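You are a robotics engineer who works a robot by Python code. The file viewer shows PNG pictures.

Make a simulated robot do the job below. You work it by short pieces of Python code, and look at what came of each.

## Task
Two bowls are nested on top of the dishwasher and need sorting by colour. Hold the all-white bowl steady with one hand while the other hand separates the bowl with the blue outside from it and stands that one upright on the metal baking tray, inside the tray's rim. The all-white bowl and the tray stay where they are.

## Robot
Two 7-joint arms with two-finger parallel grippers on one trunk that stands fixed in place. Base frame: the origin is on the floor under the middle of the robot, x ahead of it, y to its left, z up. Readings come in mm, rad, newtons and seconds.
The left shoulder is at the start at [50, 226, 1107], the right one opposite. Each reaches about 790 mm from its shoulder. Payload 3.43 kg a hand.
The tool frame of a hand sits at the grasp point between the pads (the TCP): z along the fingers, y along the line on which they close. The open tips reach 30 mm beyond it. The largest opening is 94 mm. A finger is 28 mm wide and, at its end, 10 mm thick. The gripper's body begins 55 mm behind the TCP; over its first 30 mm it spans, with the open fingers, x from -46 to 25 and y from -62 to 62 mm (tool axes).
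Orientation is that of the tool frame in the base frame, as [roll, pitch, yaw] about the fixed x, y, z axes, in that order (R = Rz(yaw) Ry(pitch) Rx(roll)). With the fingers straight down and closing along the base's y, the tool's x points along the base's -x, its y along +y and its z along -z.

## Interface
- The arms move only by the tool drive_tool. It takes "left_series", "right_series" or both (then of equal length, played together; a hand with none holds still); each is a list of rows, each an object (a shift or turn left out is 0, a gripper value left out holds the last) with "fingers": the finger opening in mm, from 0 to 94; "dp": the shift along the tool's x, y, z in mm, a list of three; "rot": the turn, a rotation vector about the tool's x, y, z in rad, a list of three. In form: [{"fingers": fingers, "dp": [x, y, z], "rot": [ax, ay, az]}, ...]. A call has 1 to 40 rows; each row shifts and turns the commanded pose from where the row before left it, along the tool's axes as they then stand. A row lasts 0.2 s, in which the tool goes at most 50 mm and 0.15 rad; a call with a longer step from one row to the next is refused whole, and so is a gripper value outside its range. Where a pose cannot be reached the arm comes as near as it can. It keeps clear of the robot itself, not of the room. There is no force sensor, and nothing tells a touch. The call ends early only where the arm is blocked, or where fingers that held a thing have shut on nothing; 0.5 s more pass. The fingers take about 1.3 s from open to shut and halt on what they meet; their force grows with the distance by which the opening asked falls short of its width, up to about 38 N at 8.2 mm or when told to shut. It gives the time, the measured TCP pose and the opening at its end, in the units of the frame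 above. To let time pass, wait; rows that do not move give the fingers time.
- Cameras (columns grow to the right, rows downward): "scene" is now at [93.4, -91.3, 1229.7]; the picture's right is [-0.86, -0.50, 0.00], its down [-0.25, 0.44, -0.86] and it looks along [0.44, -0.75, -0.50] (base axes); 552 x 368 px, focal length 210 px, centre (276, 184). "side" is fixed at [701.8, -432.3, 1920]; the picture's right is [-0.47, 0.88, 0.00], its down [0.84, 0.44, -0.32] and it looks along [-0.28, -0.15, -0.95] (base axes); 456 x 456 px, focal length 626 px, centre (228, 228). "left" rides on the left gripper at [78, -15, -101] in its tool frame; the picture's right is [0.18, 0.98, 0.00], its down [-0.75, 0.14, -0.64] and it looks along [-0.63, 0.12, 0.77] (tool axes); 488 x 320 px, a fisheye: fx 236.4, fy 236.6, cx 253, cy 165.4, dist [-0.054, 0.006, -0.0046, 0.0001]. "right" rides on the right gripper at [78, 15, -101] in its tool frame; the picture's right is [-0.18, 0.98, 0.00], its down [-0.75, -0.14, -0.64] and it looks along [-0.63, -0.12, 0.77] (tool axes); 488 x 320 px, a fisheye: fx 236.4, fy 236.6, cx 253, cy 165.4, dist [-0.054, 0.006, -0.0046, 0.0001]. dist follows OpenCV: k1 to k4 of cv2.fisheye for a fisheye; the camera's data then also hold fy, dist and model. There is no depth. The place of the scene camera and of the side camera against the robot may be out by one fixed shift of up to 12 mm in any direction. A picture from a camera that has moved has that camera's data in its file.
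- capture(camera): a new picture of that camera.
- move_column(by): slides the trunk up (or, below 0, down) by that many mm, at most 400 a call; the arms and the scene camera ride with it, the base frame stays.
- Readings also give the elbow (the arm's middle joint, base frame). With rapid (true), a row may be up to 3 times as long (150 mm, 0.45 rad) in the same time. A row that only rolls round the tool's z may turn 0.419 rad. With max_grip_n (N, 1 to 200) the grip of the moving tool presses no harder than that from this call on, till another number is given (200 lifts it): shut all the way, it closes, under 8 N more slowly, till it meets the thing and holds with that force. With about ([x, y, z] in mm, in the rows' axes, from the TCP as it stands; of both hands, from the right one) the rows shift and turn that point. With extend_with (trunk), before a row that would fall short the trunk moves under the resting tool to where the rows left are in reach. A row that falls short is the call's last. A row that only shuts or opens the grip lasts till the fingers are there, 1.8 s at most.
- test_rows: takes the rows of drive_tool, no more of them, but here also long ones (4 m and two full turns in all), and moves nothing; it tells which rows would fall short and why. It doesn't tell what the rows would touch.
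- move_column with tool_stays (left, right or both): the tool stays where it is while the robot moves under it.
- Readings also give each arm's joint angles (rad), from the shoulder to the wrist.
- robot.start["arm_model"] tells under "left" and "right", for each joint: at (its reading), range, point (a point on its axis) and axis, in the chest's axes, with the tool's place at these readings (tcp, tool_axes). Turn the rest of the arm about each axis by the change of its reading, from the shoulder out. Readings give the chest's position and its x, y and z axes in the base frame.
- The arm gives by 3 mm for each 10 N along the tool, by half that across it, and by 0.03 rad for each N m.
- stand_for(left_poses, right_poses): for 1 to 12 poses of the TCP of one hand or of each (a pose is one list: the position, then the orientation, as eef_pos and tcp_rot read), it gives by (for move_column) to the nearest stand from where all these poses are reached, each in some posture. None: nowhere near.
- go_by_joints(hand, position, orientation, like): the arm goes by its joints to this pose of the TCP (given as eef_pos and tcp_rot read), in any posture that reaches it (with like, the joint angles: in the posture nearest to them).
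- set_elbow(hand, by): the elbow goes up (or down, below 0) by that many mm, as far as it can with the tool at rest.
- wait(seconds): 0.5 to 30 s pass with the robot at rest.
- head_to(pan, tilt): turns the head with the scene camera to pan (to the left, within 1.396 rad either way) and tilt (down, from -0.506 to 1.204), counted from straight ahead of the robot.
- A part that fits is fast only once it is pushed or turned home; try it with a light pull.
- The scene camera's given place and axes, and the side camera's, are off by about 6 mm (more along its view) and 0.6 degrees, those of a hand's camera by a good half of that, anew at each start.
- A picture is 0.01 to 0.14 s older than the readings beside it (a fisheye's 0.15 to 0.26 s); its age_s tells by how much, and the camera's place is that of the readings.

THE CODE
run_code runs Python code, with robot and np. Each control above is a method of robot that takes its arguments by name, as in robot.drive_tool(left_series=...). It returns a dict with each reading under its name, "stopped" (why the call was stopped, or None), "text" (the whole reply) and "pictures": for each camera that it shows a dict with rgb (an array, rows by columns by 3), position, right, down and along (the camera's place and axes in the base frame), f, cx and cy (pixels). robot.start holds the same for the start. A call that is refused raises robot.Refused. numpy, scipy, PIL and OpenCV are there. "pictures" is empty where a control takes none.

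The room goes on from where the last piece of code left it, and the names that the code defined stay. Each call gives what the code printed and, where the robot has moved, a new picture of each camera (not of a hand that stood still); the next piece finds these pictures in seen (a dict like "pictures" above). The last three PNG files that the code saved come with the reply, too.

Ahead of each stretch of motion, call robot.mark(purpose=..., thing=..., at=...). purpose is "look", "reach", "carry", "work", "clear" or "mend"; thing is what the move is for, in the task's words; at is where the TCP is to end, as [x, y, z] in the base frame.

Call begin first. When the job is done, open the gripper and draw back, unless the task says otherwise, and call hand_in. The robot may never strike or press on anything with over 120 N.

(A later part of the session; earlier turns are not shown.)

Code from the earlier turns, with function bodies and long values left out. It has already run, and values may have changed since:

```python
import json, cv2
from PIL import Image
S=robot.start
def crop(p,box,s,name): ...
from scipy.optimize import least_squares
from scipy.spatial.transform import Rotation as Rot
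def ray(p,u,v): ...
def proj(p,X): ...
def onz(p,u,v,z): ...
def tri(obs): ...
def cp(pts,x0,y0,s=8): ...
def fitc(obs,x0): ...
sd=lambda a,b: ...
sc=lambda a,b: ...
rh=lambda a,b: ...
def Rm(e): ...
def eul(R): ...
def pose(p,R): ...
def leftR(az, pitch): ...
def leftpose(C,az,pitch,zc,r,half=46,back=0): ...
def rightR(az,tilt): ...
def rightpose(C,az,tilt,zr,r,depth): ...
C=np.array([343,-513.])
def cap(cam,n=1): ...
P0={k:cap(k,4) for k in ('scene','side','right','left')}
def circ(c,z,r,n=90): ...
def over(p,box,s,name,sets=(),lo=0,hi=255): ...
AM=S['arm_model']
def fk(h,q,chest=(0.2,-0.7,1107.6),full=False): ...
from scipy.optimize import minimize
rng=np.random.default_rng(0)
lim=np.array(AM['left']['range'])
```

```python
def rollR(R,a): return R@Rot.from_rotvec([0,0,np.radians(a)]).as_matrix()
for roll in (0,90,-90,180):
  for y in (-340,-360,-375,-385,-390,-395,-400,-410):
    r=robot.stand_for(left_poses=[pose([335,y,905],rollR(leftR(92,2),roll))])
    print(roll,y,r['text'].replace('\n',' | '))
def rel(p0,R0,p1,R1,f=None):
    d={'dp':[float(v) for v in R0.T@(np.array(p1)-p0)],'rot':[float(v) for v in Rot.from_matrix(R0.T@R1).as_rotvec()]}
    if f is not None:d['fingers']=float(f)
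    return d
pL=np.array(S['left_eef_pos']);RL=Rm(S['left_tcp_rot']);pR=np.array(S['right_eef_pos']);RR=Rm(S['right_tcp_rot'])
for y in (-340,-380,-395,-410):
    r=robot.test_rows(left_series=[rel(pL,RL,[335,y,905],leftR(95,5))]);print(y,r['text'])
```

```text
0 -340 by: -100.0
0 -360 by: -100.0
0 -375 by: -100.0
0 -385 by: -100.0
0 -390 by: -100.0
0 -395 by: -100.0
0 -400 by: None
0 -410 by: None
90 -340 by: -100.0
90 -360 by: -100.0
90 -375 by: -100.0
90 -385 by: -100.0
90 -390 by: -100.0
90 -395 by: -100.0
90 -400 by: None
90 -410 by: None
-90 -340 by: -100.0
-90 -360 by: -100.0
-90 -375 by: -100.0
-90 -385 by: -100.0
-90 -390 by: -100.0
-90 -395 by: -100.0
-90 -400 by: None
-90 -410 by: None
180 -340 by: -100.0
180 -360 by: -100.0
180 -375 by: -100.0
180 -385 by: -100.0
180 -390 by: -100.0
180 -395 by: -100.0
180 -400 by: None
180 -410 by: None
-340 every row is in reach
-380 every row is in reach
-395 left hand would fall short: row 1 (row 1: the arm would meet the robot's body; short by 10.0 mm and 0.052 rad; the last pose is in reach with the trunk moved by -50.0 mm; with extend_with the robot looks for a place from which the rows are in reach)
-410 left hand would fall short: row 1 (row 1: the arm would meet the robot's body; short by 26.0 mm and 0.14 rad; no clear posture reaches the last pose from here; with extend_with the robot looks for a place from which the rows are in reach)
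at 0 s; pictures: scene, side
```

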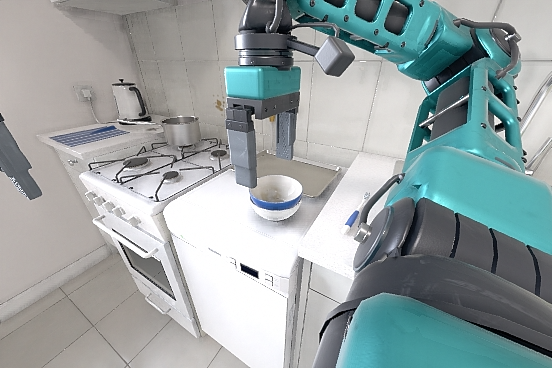

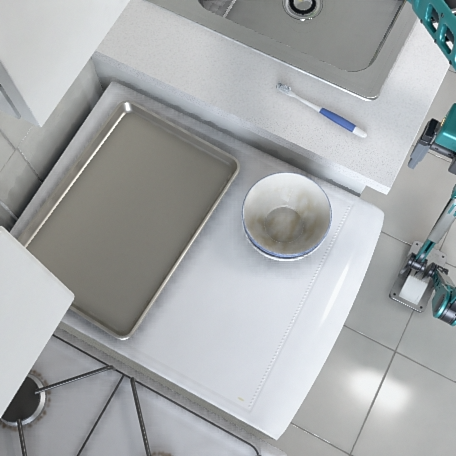

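```python
robot.mark(purpose="reach",thing="all-white bowl",at=[404,-64,1023])
r=robot.move_column(by=-125);print(r['text'])
def cur(r,h): return np.array(r[h+'_eef_pos'],float),Rm(r[h+'_tcp_rot'])
def ease(n,k=0.25):
    t=(np.arange(n)+0.5)/n; v=np.minimum(1,np.minimum(t,1-t)/k); return np.cumsum(v)/v.sum()
def path(p0,R0,p1,R1,n,f0=None,f1=None,ctrl=None,k=0.25):
    rv=Rot.from_matrix(R0.T@R1).as_rotvec();rows=[];pp,Rp=np.array(p0,float),R0;p0=np.array(p0,float);p1=np.array(p1,float)
    for s in ease(n,k):
        pts=[p0]+[np.array(c,float) for c in (ctrl or [])]+[p1]
        while len(pts)>1: pts=[a*(1-s)+b*s for a,b in zip(pts[:-1],pts[1:])]
        p=pts[0];R=R0@Rot.from_rotvec(rv*s).as_matrix()
        rows.append(rel(pp,Rp,p,R,None if f1 is None else f1));pp,Rp=p,R
    return rows
pL,RL=cur(r,'left');pR,RR=cur(r,'right')
RL1=rollR(leftR(92,0),90)
if RL1[0,0]>0: RL1=rollR(leftR(92,0),-90)
print(RL1.round(2))
pL1=np.array([338,-360,905.])
pg,Rg=rightpose(C,140,13,938,72,16);Rg=rollR(Rg,180);pR1=pg-Rg[:,2]*45
print(pg,pR1,Rg.round(2))
rowsL=path(pL,RL,pL1,RL1,22,f1=30,ctrl=[[350,-260,915]],k=0.2);rowsR=path(pR,RR,pR1,Rg,22,f1=40,k=0.2)
print(robot.test_rows(left_series=rowsL,right_series=rowsR)['text'])
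pt,Rt=rightpose((400,-765),125,13,918,72,16);Rt=rollR(Rt,180)
print(robot.test_rows(right_series=[rel(pR,RR,pR1,Rg),rel(pR1,Rg,pg,Rg),rel(pg,Rg,pg+[0,0,85],Rg),rel(pg+[0,0,85],Rg,pt+[0,0,100],Rt),rel(pt+[0,0,100],Rt,pt,Rt)])['text'])
```

```text
time_s: 2.1
left_eef_pos: [405.1, -62.5, 1023.5]
left_tcp_rot: [-3.141, -0.001, 3.14]
left_finger_gap: 94.3
left_joint angles: [2.051, -0.003, -1.429, 1.223, -1.15, 1.848, -1.82]
left_elbow: [318.1, 204.2, 1123.2]
right_eef_pos: [251.8, -323.5, 1003.1]
right_tcp_rot: [3.141, 0.001, 3.142]
right_finger_gap: 94.0
right_joint angles: [0.248, 1.95, 0.41, 2.197, -0.855, 1.836, -2.381]
right_elbow: [37.8, -506.0, 1103.9]
trunk travel left (down, up): [-10.0, 257.0]
chest position: [0.3, 0.5, 982.2]
chest axes: [[1.0, 0.0, 0.0], [0.0, 1.0, 0.0001], [0.0, -0.0001, 1.0]]
head pan, tilt: [-1.042, 0.529]
[[-1.   -0.    0.03]
 [-0.03 -0.   -1.  ]
 [ 0.   -1.    0.  ]]
[ 285.43228502 -464.6949516   951.64118091] [ 277.67777229 -458.18814282  995.48783382] [[ 0.64  0.75  0.17]
 [ 0.77 -0.63 -0.14]
 [ 0.    0.22 -0.97]]
every row is in reach
every row is in reach
at 2 s; pictures: scene, right, left, side
```

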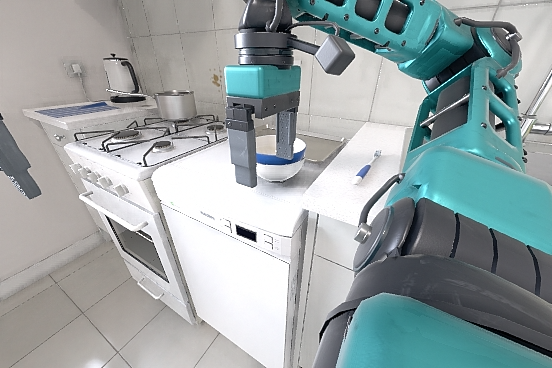

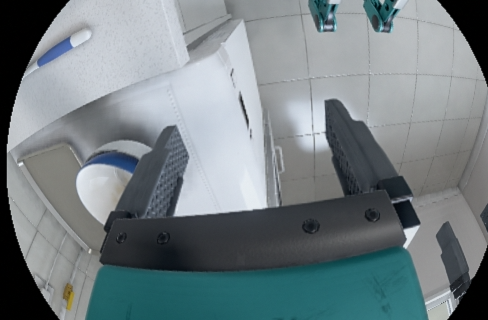

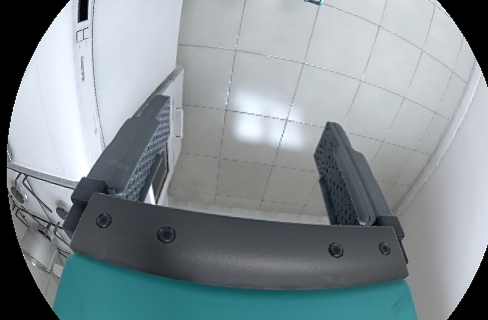

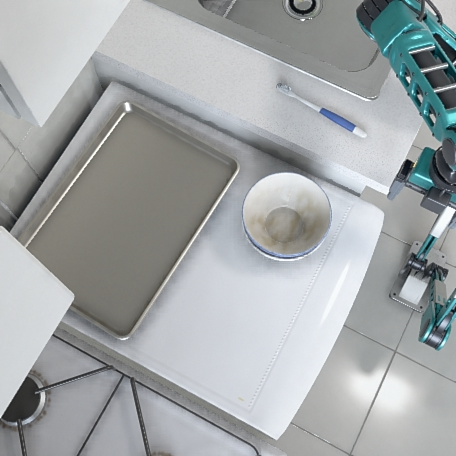

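```python
P1={k:cap(k,4) for k in ('scene','side','right','left')}; r1=r
robot.mark(purpose="reach",thing="all-white bowl (left hand) and bowl with the blue outside (right hand)",at=[float(v) for v in pL1])
r=robot.drive_tool(left_series=rowsL,right_series=rowsR);print(r['text']);r2=r
P2={k:cap(k,4) for k in ('scene','side','right','left')}
over(P2['left'],(60,0,460,280),3,'a.png')
over(P2['right'],(60,0,460,280),3,'b.png')
over(P2['scene'],(170,100,350,240),6,'c.png')
```

```text
time_s: 6.9
left_eef_pos: [338.2, -359.5, 902.6]
left_tcp_rot: [-1.578, 0.004, -3.106]
left_finger_gap: 30.4
left_joint angles: [1.18, -0.278, -1.454, 1.351, -2.307, 0.14, -1.26]
left_elbow: [315.5, 120.1, 877.9]
right_eef_pos: [277.7, -457.8, 994.4]
right_tcp_rot: [2.919, 0.001, 0.868]
right_finger_gap: 40.5
right_joint angles: [0.607, 2.295, -0.344, 2.047, -1.051, 1.468, -0.717]
right_elbow: [-44.7, -458.9, 1157.3]
left joints allow a turn about the tool's z of: [2.269, -1.047]
right joints allow a turn about the tool's z of: [3.84, -2.443]
trunk travel left (down, up): [-10.0, 257.0]
chest position: [0.2, 0.5, 982.3]
chest axes: [[1.0, 0.0, 0.0001], [0.0, 1.0, 0.0], [-0.0001, 0.0, 1.0]]
head pan, tilt: [-1.042, 0.529]
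at 7 s; pictures: scene, right, left, side, a.png, b.png, c.png
```

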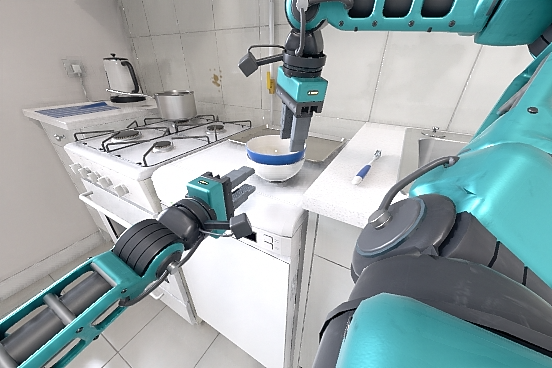

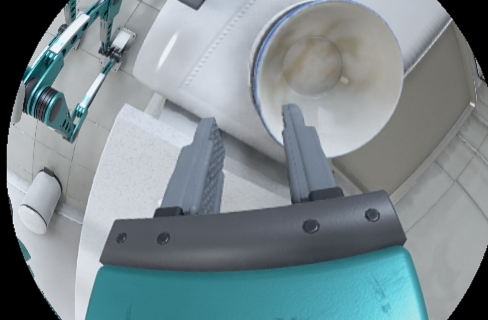

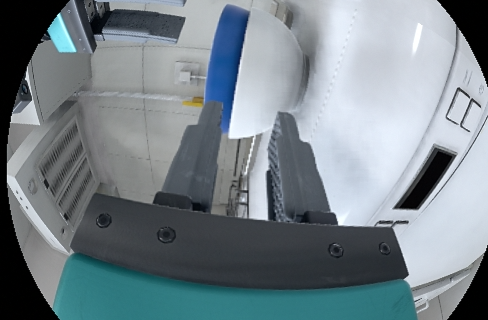

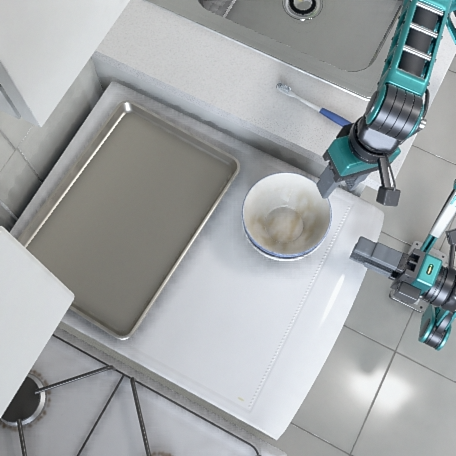

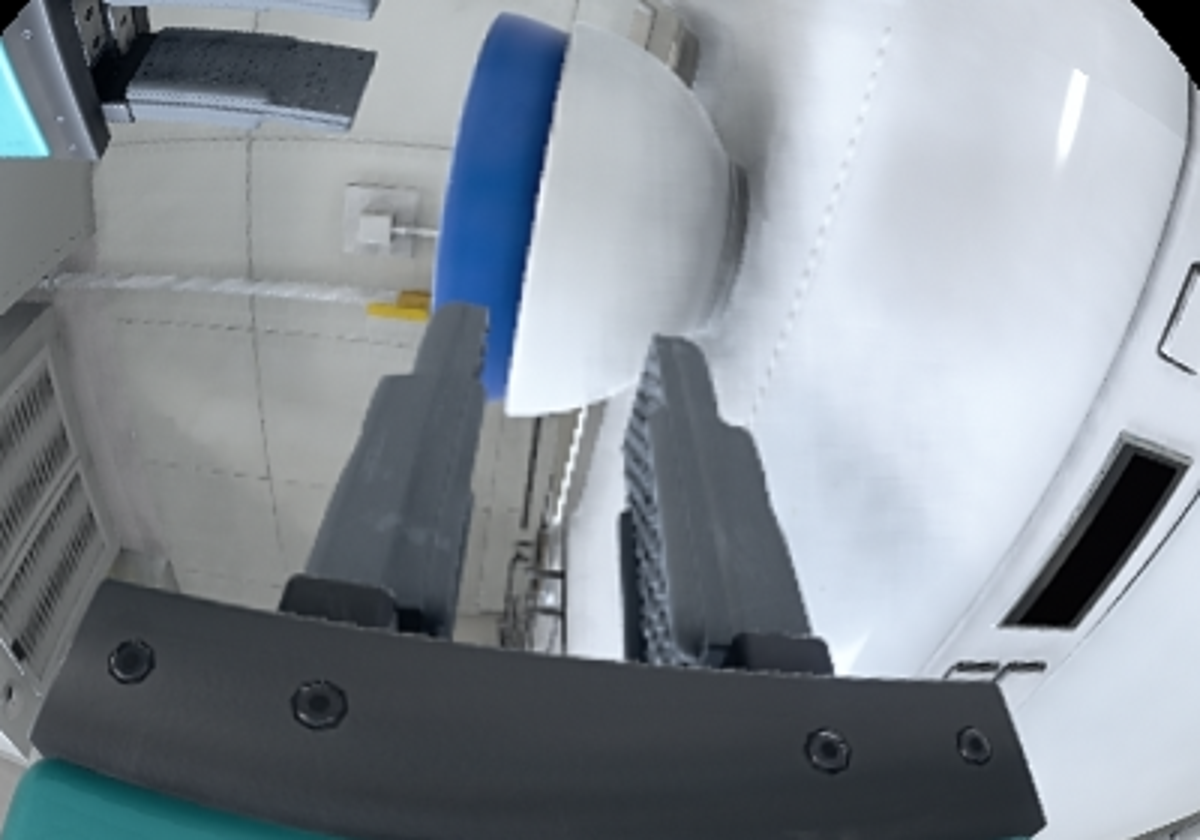

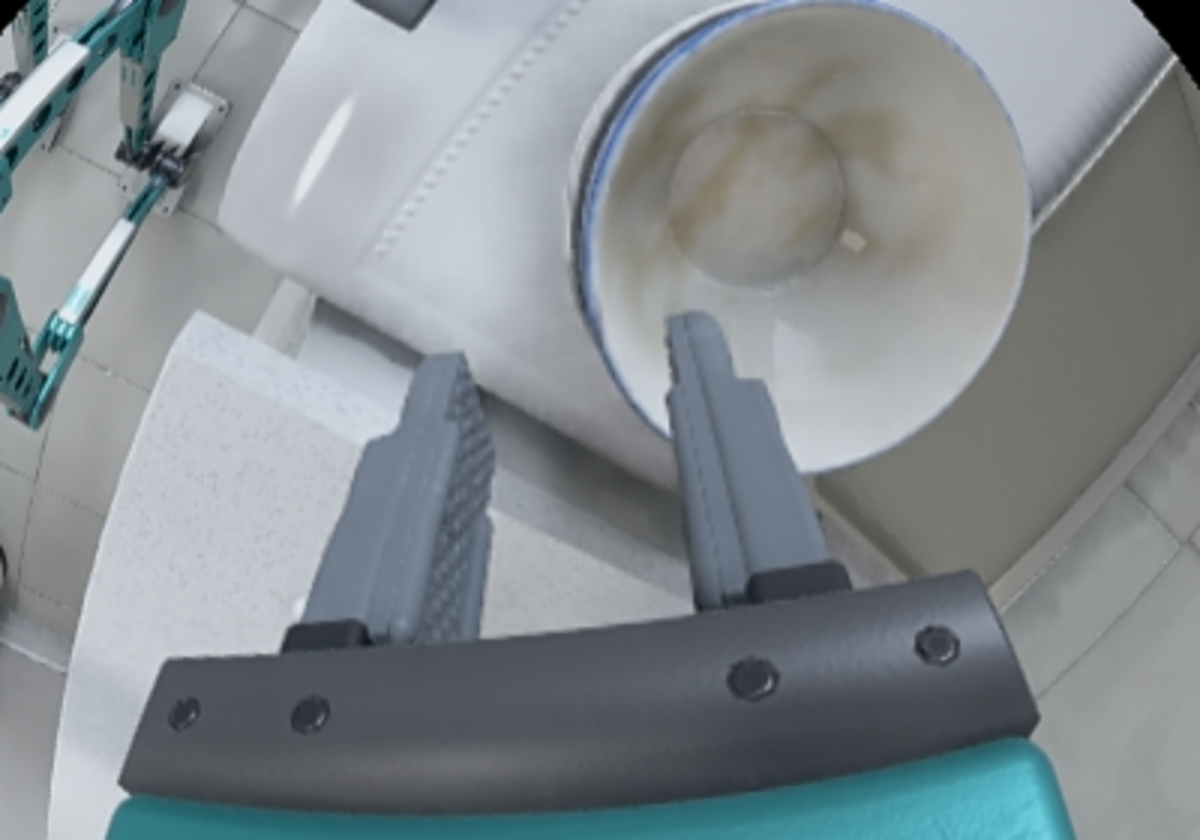

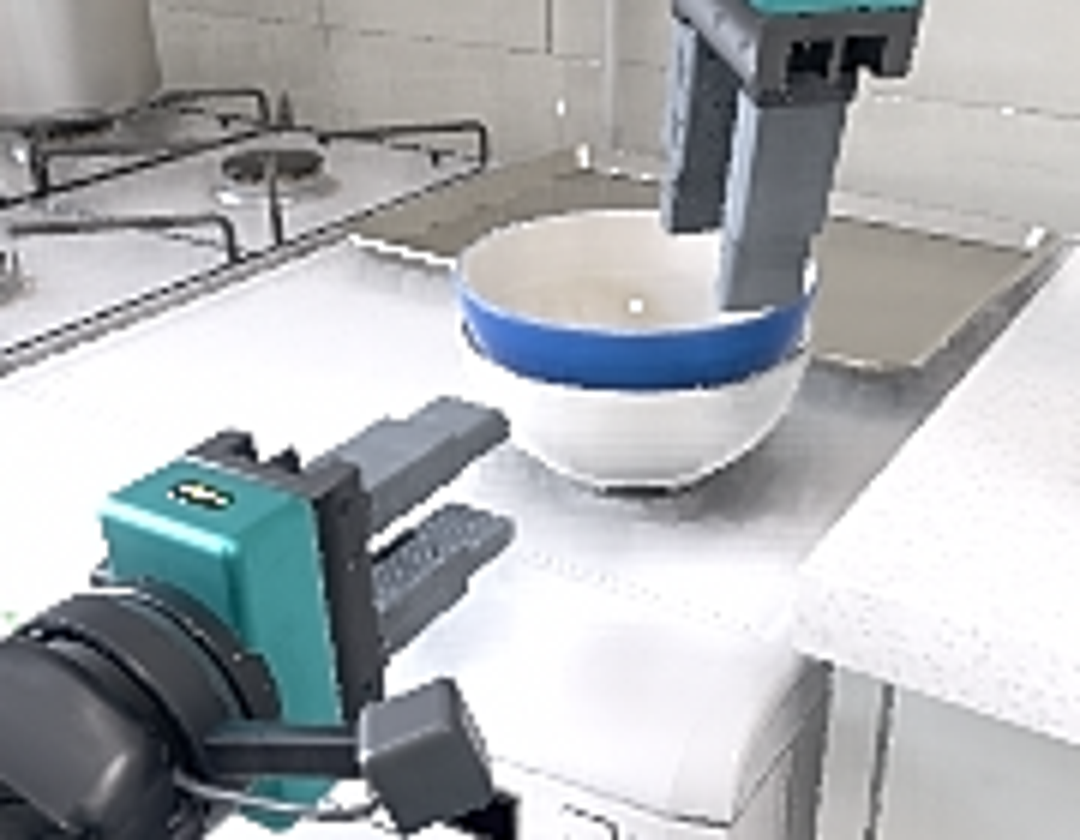

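```python
def tips(r,h):
    p,R=cur(r,h);g=r[h+'_finger_gap']/2
    return np.array([p+R@np.array([x,s*(g+t),30]) for s in(-1,1) for x in(14,-14) for t in(0,10)])
T2=np.vstack([tips(r2,'left'),tips(r2,'right')])
over(P2['left'],(160,0,325,150),7,'a.png',[(T2,(255,0,0))])
over(P2['right'],(185,0,410,165),5,'b.png',[(T2,(255,0,0))])
over(P2['side'],(235,160,395,280),7,'c.png',[(T2,(255,0,0))])
for k in P2: print(k,P2[k]['position'])
```

```text
scene [  93.3  -91.3 1104.9]
side [ 701.8 -432.3 1920. ]
right [ 321.1 -392.4 1097.6]
left [ 259.3 -262.1  918.5]
at 7 s; pictures: a.png, b.png, c.png
```

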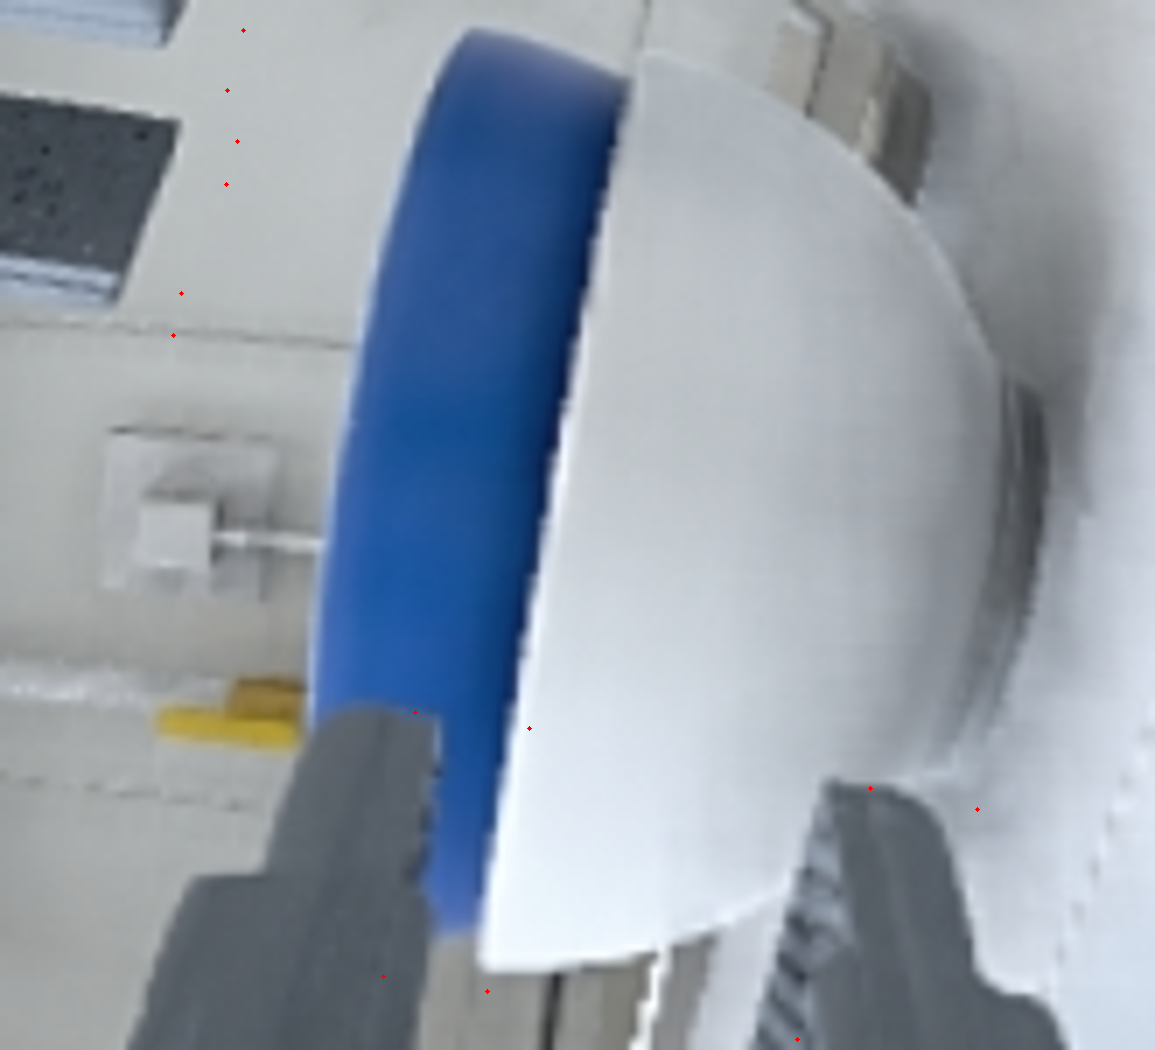

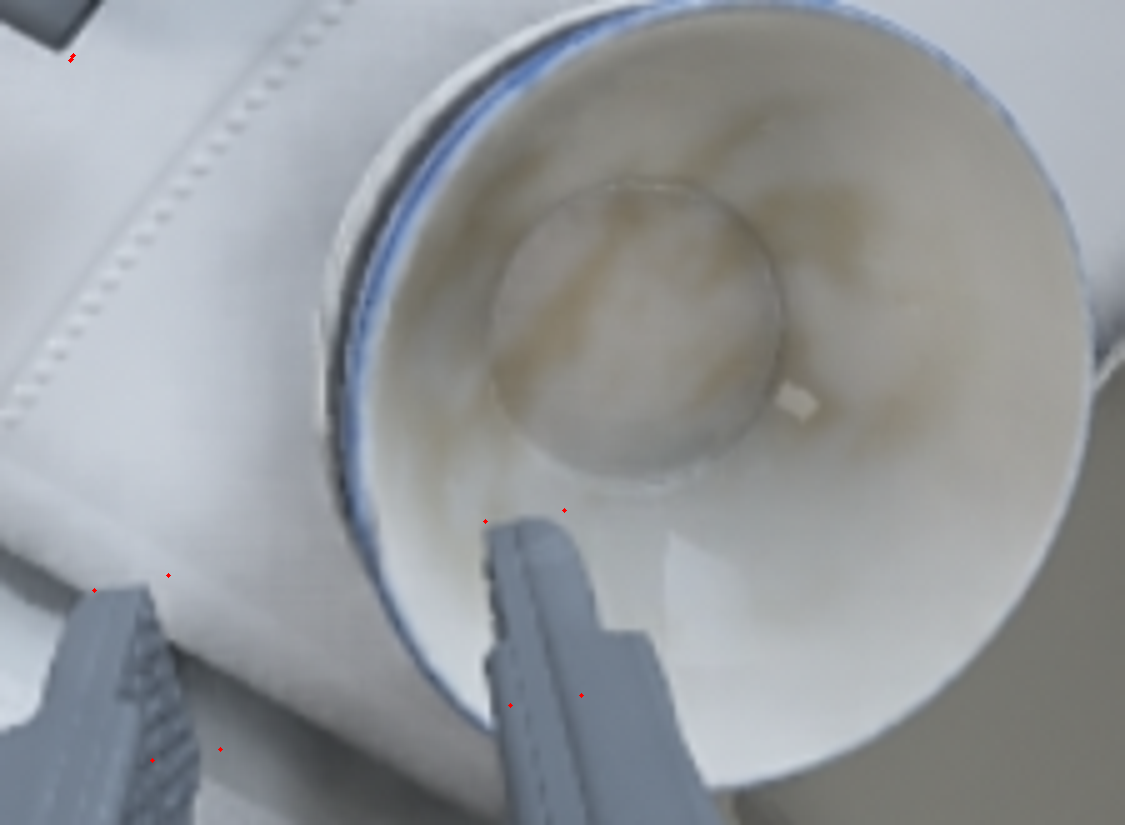

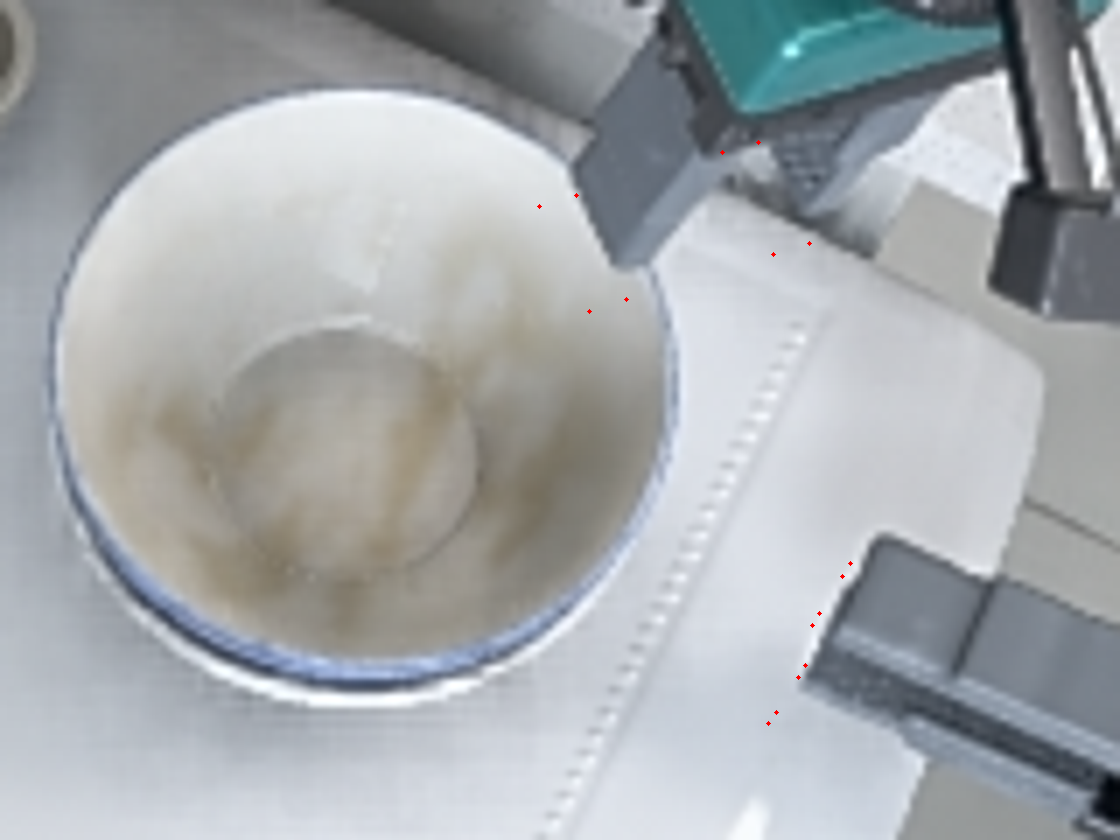

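```python
T1=np.vstack([tips(r1,'left'),tips(r1,'right')])
over(P2['scene'],(215,120,320,205),10,'a.png',[(T2,(255,0,0))])
over(P1['left'],(130,80,360,180),5,'b.png',[(T1,(255,0,0))])
over(P1['right'],(140,80,370,180),5,'c.png',[(T1,(255,0,0))])
```

```text
at 7 s; pictures: a.png, b.png, c.png
```

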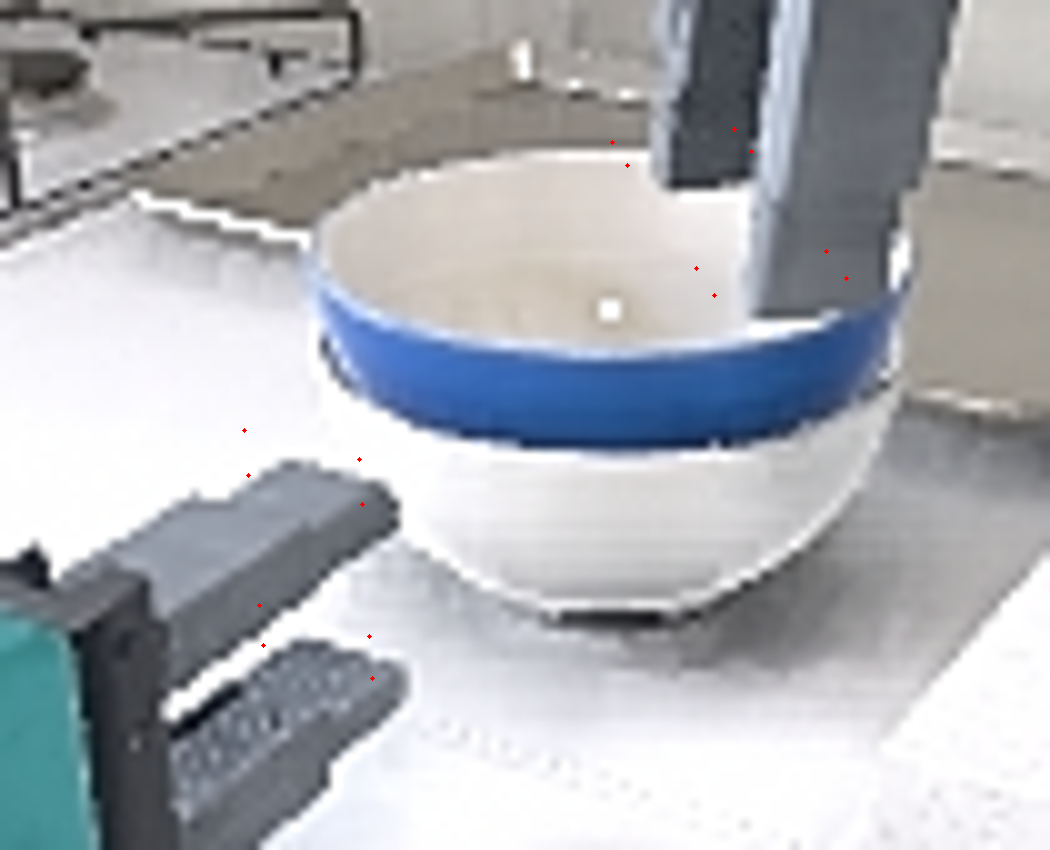

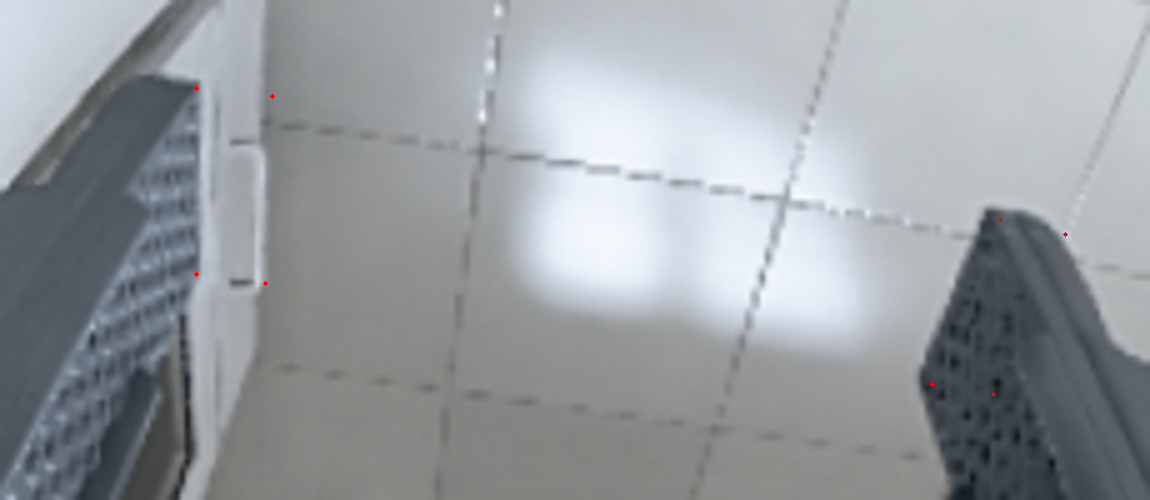

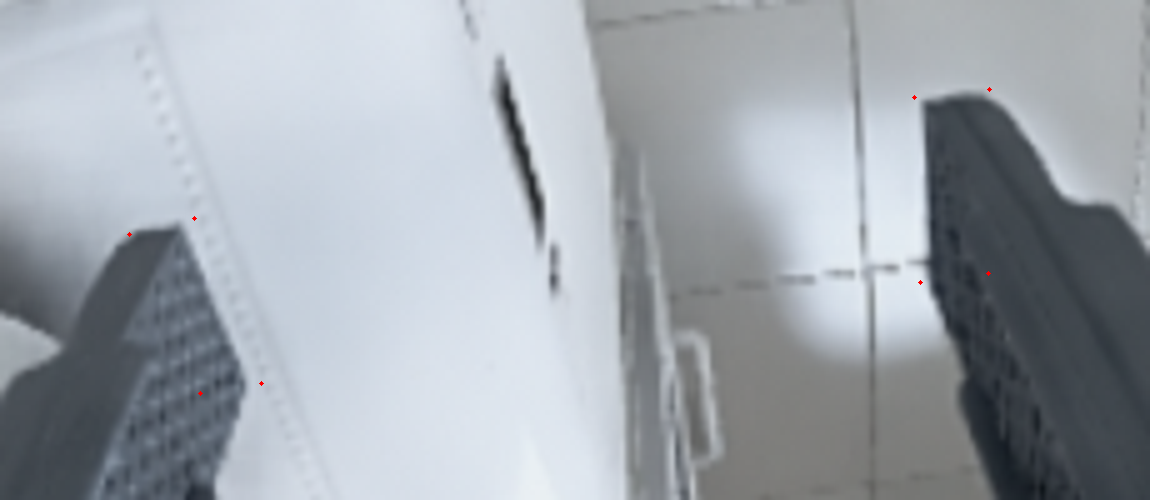

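```python
def px(p,x0,y0,s,pts):
    off=0.5 if p.get('model')=='fisheye' else 0
    return np.array([(x0+a/s-off,y0+b/s-off) for a,b in pts])
CAM=['scene','side','left','right']
def corr(p,d):
    B=np.stack([p['right'],p['down'],p['along']],1);q=dict(p)
    q['position']=p['position']+B@d[:3];B2=B@Rot.from_rotvec(d[3:]/1000).as_matrix()
    q['right'],q['down'],q['along']=B2.T;return q
# finger obs: cam, pic, reading, hand, side, x, outer, uv, sigma
FO=[]
def fo(cam,PP,box,rr,h,L,sig):
    for s,x,t,uv in L: FO.append((cam,PP[cam],rr,h,s,x,t,px(PP[cam],*box,[uv])[0],sig))
fo('left',P2,(160,0,7),r2,'left',[(-1,1,0,(440,716)),(1,1,0,(828,778))],.6)
fo('left',P1,(130,80,5),r1,'left',[(-1,1,0,(201,82)),(1,1,0,(986,207)),(-1,-1,0,(197,272)),(1,-1,0,(919,375))],.6)
fo('left',P2,(160,0,7),r2,'right',[(1,1,0,(130,255)),(1,-1,0,(181,122)),(1,1,1,(114,308)),(-1,1,0,(165,48))],1.2)
fo('right',P2,(185,0,5),r2,'right',[(-1,1,0,(148,586)),(1,1,0,(486,526))],.6)
fo('right',P1,(140,80,5),r1,'right',[(-1,1,0,(181,225)),(1,1,0,(923,101)),(-1,-1,0,(247,386)),(1,-1,0,(930,285))],.6)
fo('right',P2,(185,0,5),r2,'left',[(-1,1,0,(59,54))],1.)
fo('side',P2,(235,160,7),r2,'right',[(1,1,1,(618,270)),(1,-1,1,(569,165))],.8)
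fo('side',P2,(235,160,7),r2,'left',[(-1,1,1,(879,531)),(1,-1,1,(799,690))],.8)
fo('scene',P2,(215,120,10),r2,'right',[(1,1,0,(665,190)),(-1,1,1,(752,320)),(-1,-1,1,(885,300))],.8)
fo('scene',P2,(215,120,10),r2,'left',[(-1,-1,1,(288,457)),(-1,1,0,(402,522)),(1,-1,0,(302,636)),(1,1,0,(410,666))],.8)
# circle obs
CO=[]
def co(cam,PP,box,name,pts,sig=.6): CO.append((cam,PP[cam],name,px(PP[cam],*box,pts),sig))
co('left',P2,(160,0,7),'blue',[(440,70),(405,165),(375,275),(352,390),(330,510),(316,620),(311,700)])
co('left',P2,(160,0,7),'white',[(612,160),(585,290),(555,440),(530,590),(505,750),(488,880)])
co('right',P2,(185,0,5),'blue',[(900,22),(980,83),(1050,175),(1088,290),(1094,400),(1072,520),(1010,625),(930,710),(830,765),(740,788),(480,735),(420,668),(378,590),(352,420),(369,290),(420,178),(497,92),(597,22)])
co('right',P2,(185,0,5),'white',[(321,420),(318,330),(335,240),(380,155),(450,78),(530,23)])
co('side',P0,(230,160,9),'blue',[(500,103),(340,138),(200,245),(120,395),(108,490),(680,145),(810,240),(895,370),(921,490),(905,600),(530,860),(350,828),(720,808)])
co('side',P0,(230,160,9),'white',[(510,911),(350,878),(220,795),(660,882)])
co('scene',P2,(215,120,10),'blue',[(600,148),(480,157),(370,190),(303,255),(350,310),(470,345),(620,357),(760,342)],.8)
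co('scene',P2,(215,120,10),'white',[(450,437),(620,457),(780,440)],1.2)
co('scene',P0,(240,165,14),'blue',[(500,137),(350,152),(700,168),(820,235),(880,330),(780,468),(640,520),(500,530),(330,508),(200,455)],.8)
co('right',P0,(100,85,9),'blue',[(107,480),(135,370),(215,280),(380,232),(560,272),(700,370),(790,495),(828,630),(135,620),(210,730)],.8)
SO=[('left',P2['left'],'white',px(P2['left'],160,0,7,[(650,49),(720,70),(800,112),(865,160),(915,210),(960,285),(995,355),(490,971),(560,970),(650,953),(720,925),(785,888)])),
    ('left',P2['left'],'blue',px(P2['left'],160,0,7,[(480,29),(550,45),(625,77),(440,937),(478,931)]))]
PO=[[('side',P0['side'],sd(1062,385)[1:]),('scene',P0['scene'],sc(830,461)[1:]),('right',P0['right'],np.array(rh(507,87)[1:])-.5)],
    [('side',P0['side'],sd(962,330)[1:]),('scene',P0['scene'],sc(866,404)[1:]),('right',P0['right'],np.array(rh(369,146)[1:])-.5)],
    [('side',P0['side'],sd(382,320)[1:]),('scene',P0['scene'],sc(791,237)[1:]),('right',P0['right'],np.array(rh(182,537)[1:])-.5),('scene',P2['scene'],(170+1034/6,100+238/6))]]
def prof(d,a,b,c): return a*d+b*d*d/100+c*d**3/1e4
def unpack(x): return {c:x[6*i:6*i+6] for i,c in enumerate(CAM)},x[24:27],{'blue':x[27:31],'white':x[31:35]},x[35:38],x[38:].reshape(-1,3)
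def res(x,show=False):
    D,(dg,tz,hw),B,pr,XP=unpack(x);out=[]
    for c in CAM: out+=list(D[c]/(np.array([8,8,9,8,8,8]) if c in('scene','side') else np.array([2.5,2.5,3,4.5,4.5,4.5])))
    out+=[(dg-1.5)/1.5,(tz-30)/.5,(hw-14)/.5,(B['blue'][3]-B['white'][3])/.5]
    for cam,p,rr,h,s,xx,t,uv,sig in FO:
        pp,R=cur(rr,h);g=rr[h+'_finger_gap']/2
        e=proj(corr(p,D[cam]),pp+R@np.array([xx*hw,s*(g+(10 if t else dg)),tz]))[0]-uv;out+=list(e/sig)
        if show:print('F',cam,h,s,xx,t,e.round(1))
    for cam,p,n,uv,sig in CO:
        b=B[n];q=proj(corr(p,D[cam]),circ(b,b[2],b[3],240));a=q;d=np.roll(q,-1,0)-q;es=[]
        for u in uv:
            t=np.clip(((u-a)*d).sum(1)/(d*d).sum(1),0,1);e=u-a-t[:,None]*d;dist=(e*e).sum(1)
            if cam=='left': dist=dist+1e4*((circ(b,b[2],b[3],240)[:,:2]-b[:2])@(p['position'][:2]-b[:2])<0)
            i=np.argmin(dist);es.append((d[i,0]*e[i,1]-d[i,1]*e[i,0])/np.linalg.norm(d[i]))
        out+=list(np.array(es)/sig)
        if show:print('C',cam,n,np.round(es,1))
    for cam,p,n,uv in SO:
        b=B[n];es=[]
        for u in uv:
            o,d=ray(corr(p,D[cam]),*u);X=o+np.linspace(200,330,260)[:,None]*d
            es.append(np.min(np.hypot(X[:,0]-b[0],X[:,1]-b[1])-b[3]+prof(b[2]-X[:,2],*pr)))
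        out+=list(np.array(es)/.7)
        if show:print('S',n,np.round(es,1))
    for X,o in zip(XP,PO):
        for cam,p,uv in o:
            e=proj(corr(p,D[cam]),X)[0]-uv;out+=list(e/.8)
            if show:print('P',cam,e.round(1))
    return np.array(out)
x0=np.r_[np.zeros(24),1.5,30,14,347,-515,940,75,347,-515,917,75,.1,.5,0,137,-479,919,130,-547,917,260,-880,855]
sol=least_squares(res,x0,loss='soft_l1');res(sol.x,True)
D,fg,B,pr,XP=unpack(sol.x);sg=np.sqrt(np.diag(np.linalg.inv(sol.jac.T@sol.jac)))
print({k:v.round(1) for k,v in D.items()},fg.round(1),{k:v.round(1) for k,v in B.items()},sg[27:35].round(1),XP.round())
print([(d,round(prof(d,*pr),1)) for d in range(0,65,5)])
Lc=corr(P2['left'],D['left'])
foot=px(Lc,160,0,7,[(1040,405),(1049,450),(1044,550),(1026,650),(992,730)])
for z in(840,843,846,849): print(z,[round(float(np.hypot(*(onz(Lc,*u,z)[:2]-B['white'][:2]))),1) for u in foot])
```

```text
F left left -1 1 0 [ 0.2 -1.3]
F left left 1 1 0 [ 0.1 -1. ]
F left left -1 1 0 [0.1 0.3]
F left left 1 1 0 [-0.2  0.5]
F left left -1 -1 0 [ 0.9 -0.1]
F left left 1 -1 0 [-0.4  0.5]
F left right 1 1 0 [-1.1  1.9]
F left right 1 -1 0 [-0.1 -0.3]
F left right 1 1 1 [ 0.4 -0.1]
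F left right -1 1 0 [-0.6 -0.5]
F right right -1 1 0 [ 0.  -0.4]
F right right 1 1 0 [0.6 0. ]
F right right -1 1 0 [-1.6  0.6]
F right right 1 1 0 [-0.  0.]
F right right -1 -1 0 [-1.4  0.5]
F right right 1 -1 0 [-0.3 -0.2]
F right left -1 1 0 [ 0.7 -1.2]
F side right 1 1 1 [-0.2  0.8]
F side right 1 -1 1 [-0.1  1.4]
F side left -1 1 1 [-0.1  0.2]
F side left 1 -1 1 [-0.2  0.1]
F scene right 1 1 0 [-0.2  0.2]
F scene right -1 1 1 [0.2 0.4]
F scene right -1 -1 1 [-0.7  0.7]
F scene left -1 -1 1 [0. 0.]
F scene left -1 1 0 [-0.1  0.3]
F scene left 1 -1 0 [-0.1 -0.3]
F scene left 1 1 0 [-0.3 -0.3]
C left blue [ 0.2  0.  -0.   0.2 -0.1 -0.1  0.3]
C left white [ 0.2 -0.  -0.3 -0.2 -0.1  0.3]
C right blue [ 0.1 -0.6 -0.3 -0.2  0.4  1.9  1.2  1.3  0.  -1.   0.5  0.  -0.  -0.4
  0.7  0.9 -0.   0.2]
C right white [-1.2 -0.1  1.   0.5 -0.1 -0.2]
C side blue [ 0.3 -0.  -0.6 -0.2  0.1 -0.2 -0.5 -0.1  0.2  0.1 -0.7 -0.1 -1.1]
C side white [0.5 0.4 0.5 0.2]
C scene blue [ 0.2  0.2 -0.2  0.   0.3  0.1  0.2  0. ]
C scene white [-0.2  0.1  0.4]
C scene blue [ 0.   0.  -0.1 -0.4 -0.   0.1  0.3  0.  -0.   0.1]
C right blue [-0.1 -0.2 -0.1 -0.1 -0.1 -0.5 -0.9 -1.  -0.1 -0.5]
S white [-0.5  0.1 -0.   0.3  0.9 -0.1  0.1 -0.2  0.2  0.  -0.4 -0.8]
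S blue [-0.7 -0.1  0.  -0.   0.2]
P side [ 0.1 -0.2]
P scene [0.2 0.2]
P right [0.2 0.4]
P side [ 0.  -0.3]
P scene [0.4 0. ]
P right [0.6 0.5]
P side [0.  0.2]
P scene [-0.  -0.2]
P right [-0.2 -0. ]
P scene [0.3 0.1]
{'scene': array([-10.5,  -2.5,  -6.1,   5.1,   6.6,   0.6]), 'side': array([-4. ,  7.8,  0.1,  0.3, -2.6,  1.3]), 'left': array([ 5.6, -0.1,  7.7, -2.4, -0.9,  0.8]), 'right': array([ 1.6, -0.8,  3.3,  2.6, -3.7, -1.7])} [ 1.1 29.9 13.5] {'blue': array([ 349.4, -514.9,  937. ,   74.9]), 'white': array([ 349.6, -514.8,  913.2,   75.5])} [0.4 0.4 0.3 0.4 0.5 0.7 0.3 0.5] [[ 141. -482.  915.]
 [ 134. -551.  914.]
 [ 268. -887.  857.]]
[(0, np.float64(0.0)), (5, np.float64(0.7)), (10, np.float64(1.7)), (15, np.float64(2.9)), (20, np.float64(4.4)), (25, np.float64(6.3)), (30, np.float64(8.7)), (35, np.float64(11.5)), (40, np.float64(15.0)), (45, np.float64(19.0)), (50, np.float64(23.8)), (55, np.float64(29.3)), (60, np.float64(35.6))]
840 [30.7, 25.8, 21.1, 23.2, 26.2]
843 [32.2, 31.4, 30.7, 32.5, 31.7]
846 [36.9, 39.1, 40.6, 42.1, 39.2]
849 [43.9, 47.8, 50.5, 51.9, 47.8]
at 7 s; pictures: none, as the robot has not moved
```

```python
C0=np.array([349.5,-514.9]);ZW,ZB,ZT=913.2,937.,843.
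ch=np.array(r2['chest position'])
print('fk now',fk('left',r2['left_joint angles'],ch)[0].round(1),r2['left_eef_pos'])
def f(q):
    p,R=fk('left',q,ch);x=p+R@np.array([0,0,30])
    return np.hypot(*(x[:2]-C0))+0.05*(x[2]-904)**2+3000*R[2,2]**2+3000*R[2,0]**2
s=minimize(f,r2['left_joint angles'],bounds=lim);pm,Rmx=fk('left',s.x,ch);print(s.fun,s.x.round(3),pm.round(1),Rmx.round(3))
U=np.r_[pm[:2]-C0,0];U/=np.linalg.norm(U);UP=np.array([0,0,1.]);print(U)
def fingerpts(p,R,g):
    L=[[x,s*(g/2+1+t*(9 if z>5 else 15)),z] for s in(-1,1) for x in(-14,0,14) for t in(0,1) for z in(30,20,10,0,-15,-30,-55)]
    return p+np.array(L)@R.T
dd=np.linspace(0,63,22)
def bowlpts(c,zr): return np.vstack([circ(c,zr-d,75-prof(d,*pr)-t,180) for d in dd for t in(0,3.5)])
from scipy.spatial import cKDTree
def play(p,R,rows,g):
    out=[]
    for w in rows:
        p=p+R@np.array(w.get('dp',[0,0,0]));R=R@Rot.from_rotvec(w.get('rot',[0,0,0])).as_matrix();g=w.get('fingers',g);out.append((p,R,g))
    return out
t=np.radians(15);z=-UP*np.cos(t)+U*np.sin(t);x=U*np.cos(t)+UP*np.sin(t);Rp=np.stack([x,np.cross(z,x),z],1)
p_touch=np.r_[C0,903]-U*70.1-Rp@np.array([13.5,0,30]);p_pre=p_touch-U*7
print(p_touch,p_pre)
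rowsR=path(pR1,Rg,p_pre,Rp,14,ctrl=[p_pre-U*5+UP*68,p_pre-U*22+UP*55])
tree=cKDTree(np.vstack([bowlpts(C0,ZW),bowlpts(C0,ZB)]))
for p,R,g in play(pR1,Rg,rowsR,40): print(p.round(),tree.query(fingerpts(p,R,g))[0].min().round(1))
pL2=pm+U*0.5;pL2[2]=906;RL2=Rmx
rowsL=path(pL1,RL1,pL2,RL2,14,f1=24)
print(robot.test_rows(left_series=rowsL,right_series=rowsR)['text'])
for e in (1,2,3,4,6): print(e,robot.test_rows(left_series=[rel(pL1,RL1,pL2-U*e,RL2)])['text'])
```

```text
fk now [ 338.3 -359.   903.2] [338.2, -359.5, 902.6]
90.57903226389216 [ 1.279 -0.401 -1.545  1.163 -2.862  0.041 -0.582] [ 342.3 -394.6  904.2] [[-0.999 -0.     0.047]
 [-0.047  0.002 -0.999]
 [-0.    -1.    -0.002]]
[-0.05997858  0.99819966  0.        ]
[ 354.95232702 -605.64091127  928.48371768] [ 355.37217707 -612.62830892  928.48371768]
[ 281. -465.  996.] 34.4
[ 290. -483.  996.] 25.7
[ 303. -510.  995.] 22.8
[ 318. -543.  994.] 23.0
[ 330. -569.  992.] 19.9
[ 340. -589.  988.] 18.0
[ 346. -603.  983.] 15.2
[ 351. -613.  977.] 9.9
[ 354. -619.  968.] 8.4
[ 355. -620.  959.] 10.7
[ 356. -619.  947.] 11.4
[ 356. -616.  937.] 7.2
[ 355. -613.  931.] 6.4
[ 355. -613.  928.] 6.0
every row is in reach
1 every row is in reach
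2 every row is in reach
3 every row is in reach
4 every row is in reach
6 left hand would fall short: row 1 (row 1: joint 2 at its end (1 is at the shoulder); short by 4.0 mm and 0.0 rad; no clear posture reaches the last pose from here; with extend_with the robot looks for a place from which the rows are in reach)
at 7 s; pictures: scene, side
```

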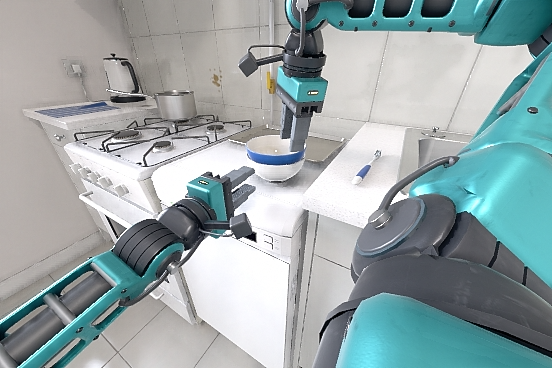

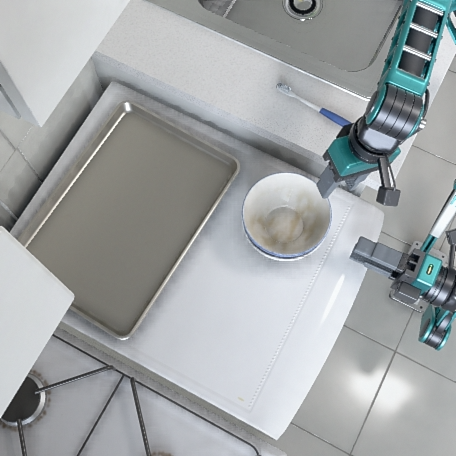

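```python
pL2=pm-U*1.3;pL2[2]=906
rowsL=path(pL1,RL1,pL2,RL2,14,f1=24)
rowsR=path(pR1,Rg,p_pre,Rp,14,ctrl=[p_pre-U*5+UP*70,p_pre-U*24+UP*60])
robot.mark(purpose="reach",thing="all-white bowl",at=[float(v) for v in p_pre])
r=robot.drive_tool(left_series=rowsL,right_series=rowsR);print(r['text']);r3=r
print(pL2,eul(RL2),p_pre,eul(Rp))
def look(n=3): return {k:corr(cap(k,n),D[k]) for k in CAM}
P3=look()
def marks(r,c,zb=ZB): return [(np.vstack([tips(r,'left'),tips(r,'right')]),(255,0,0)),(circ(c,ZW,75.3),(0,200,0)),(circ(c,zb,75),(255,160,0))]
over(P3['left'],(150,0,350,190),5,'a.png',marks(r,C0))
over(P3['right'],(130,0,400,200),4,'b.png',marks(r,C0))
over(P3['side'],(200,150,380,280),6,'c.png',marks(r,C0))
```

```text
time_s: 10.1
left_eef_pos: [343.5, -394.8, 904.8]
left_tcp_rot: [-1.574, 0.005, -3.091]
left_finger_gap: 24.5
left_joint angles: [1.236, -0.408, -1.497, 1.155, -2.255, 0.066, -1.255]
left_elbow: [304.6, 88.5, 894.8]
right_eef_pos: [355.2, -612.3, 928.1]
right_tcp_rot: [3.141, -0.256, 1.634]
right_finger_gap: 40.5
right_joint angles: [-0.349, 1.972, 0.157, 0.96, -0.922, 1.751, -2.108]
right_elbow: [110.4, -508.2, 1086.8]
left joints allow a turn about the tool's z of: [2.443, -4.538]
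right joints allow a turn about the tool's z of: [5.76, -0.873]
trunk travel left (down, up): [-10.0, 257.0]
chest position: [0.2, 0.5, 982.3]
chest axes: [[1.0, 0.0, 0.0001], [0.0, 1.0, 0.0], [-0.0001, 0.0, 1.0]]
head pan, tilt: [-1.042, 0.529]
[ 342.3466004  -395.84881394  906.        ] [-1.57241669e+00  1.15617878e-07 -3.09475720e+00] [ 355.37217707 -612.62830892  928.48371768] [-3.14159265 -0.26179939  1.63081093]
at 10 s; pictures: scene, right, left, side, a.png, b.png, c.png
```

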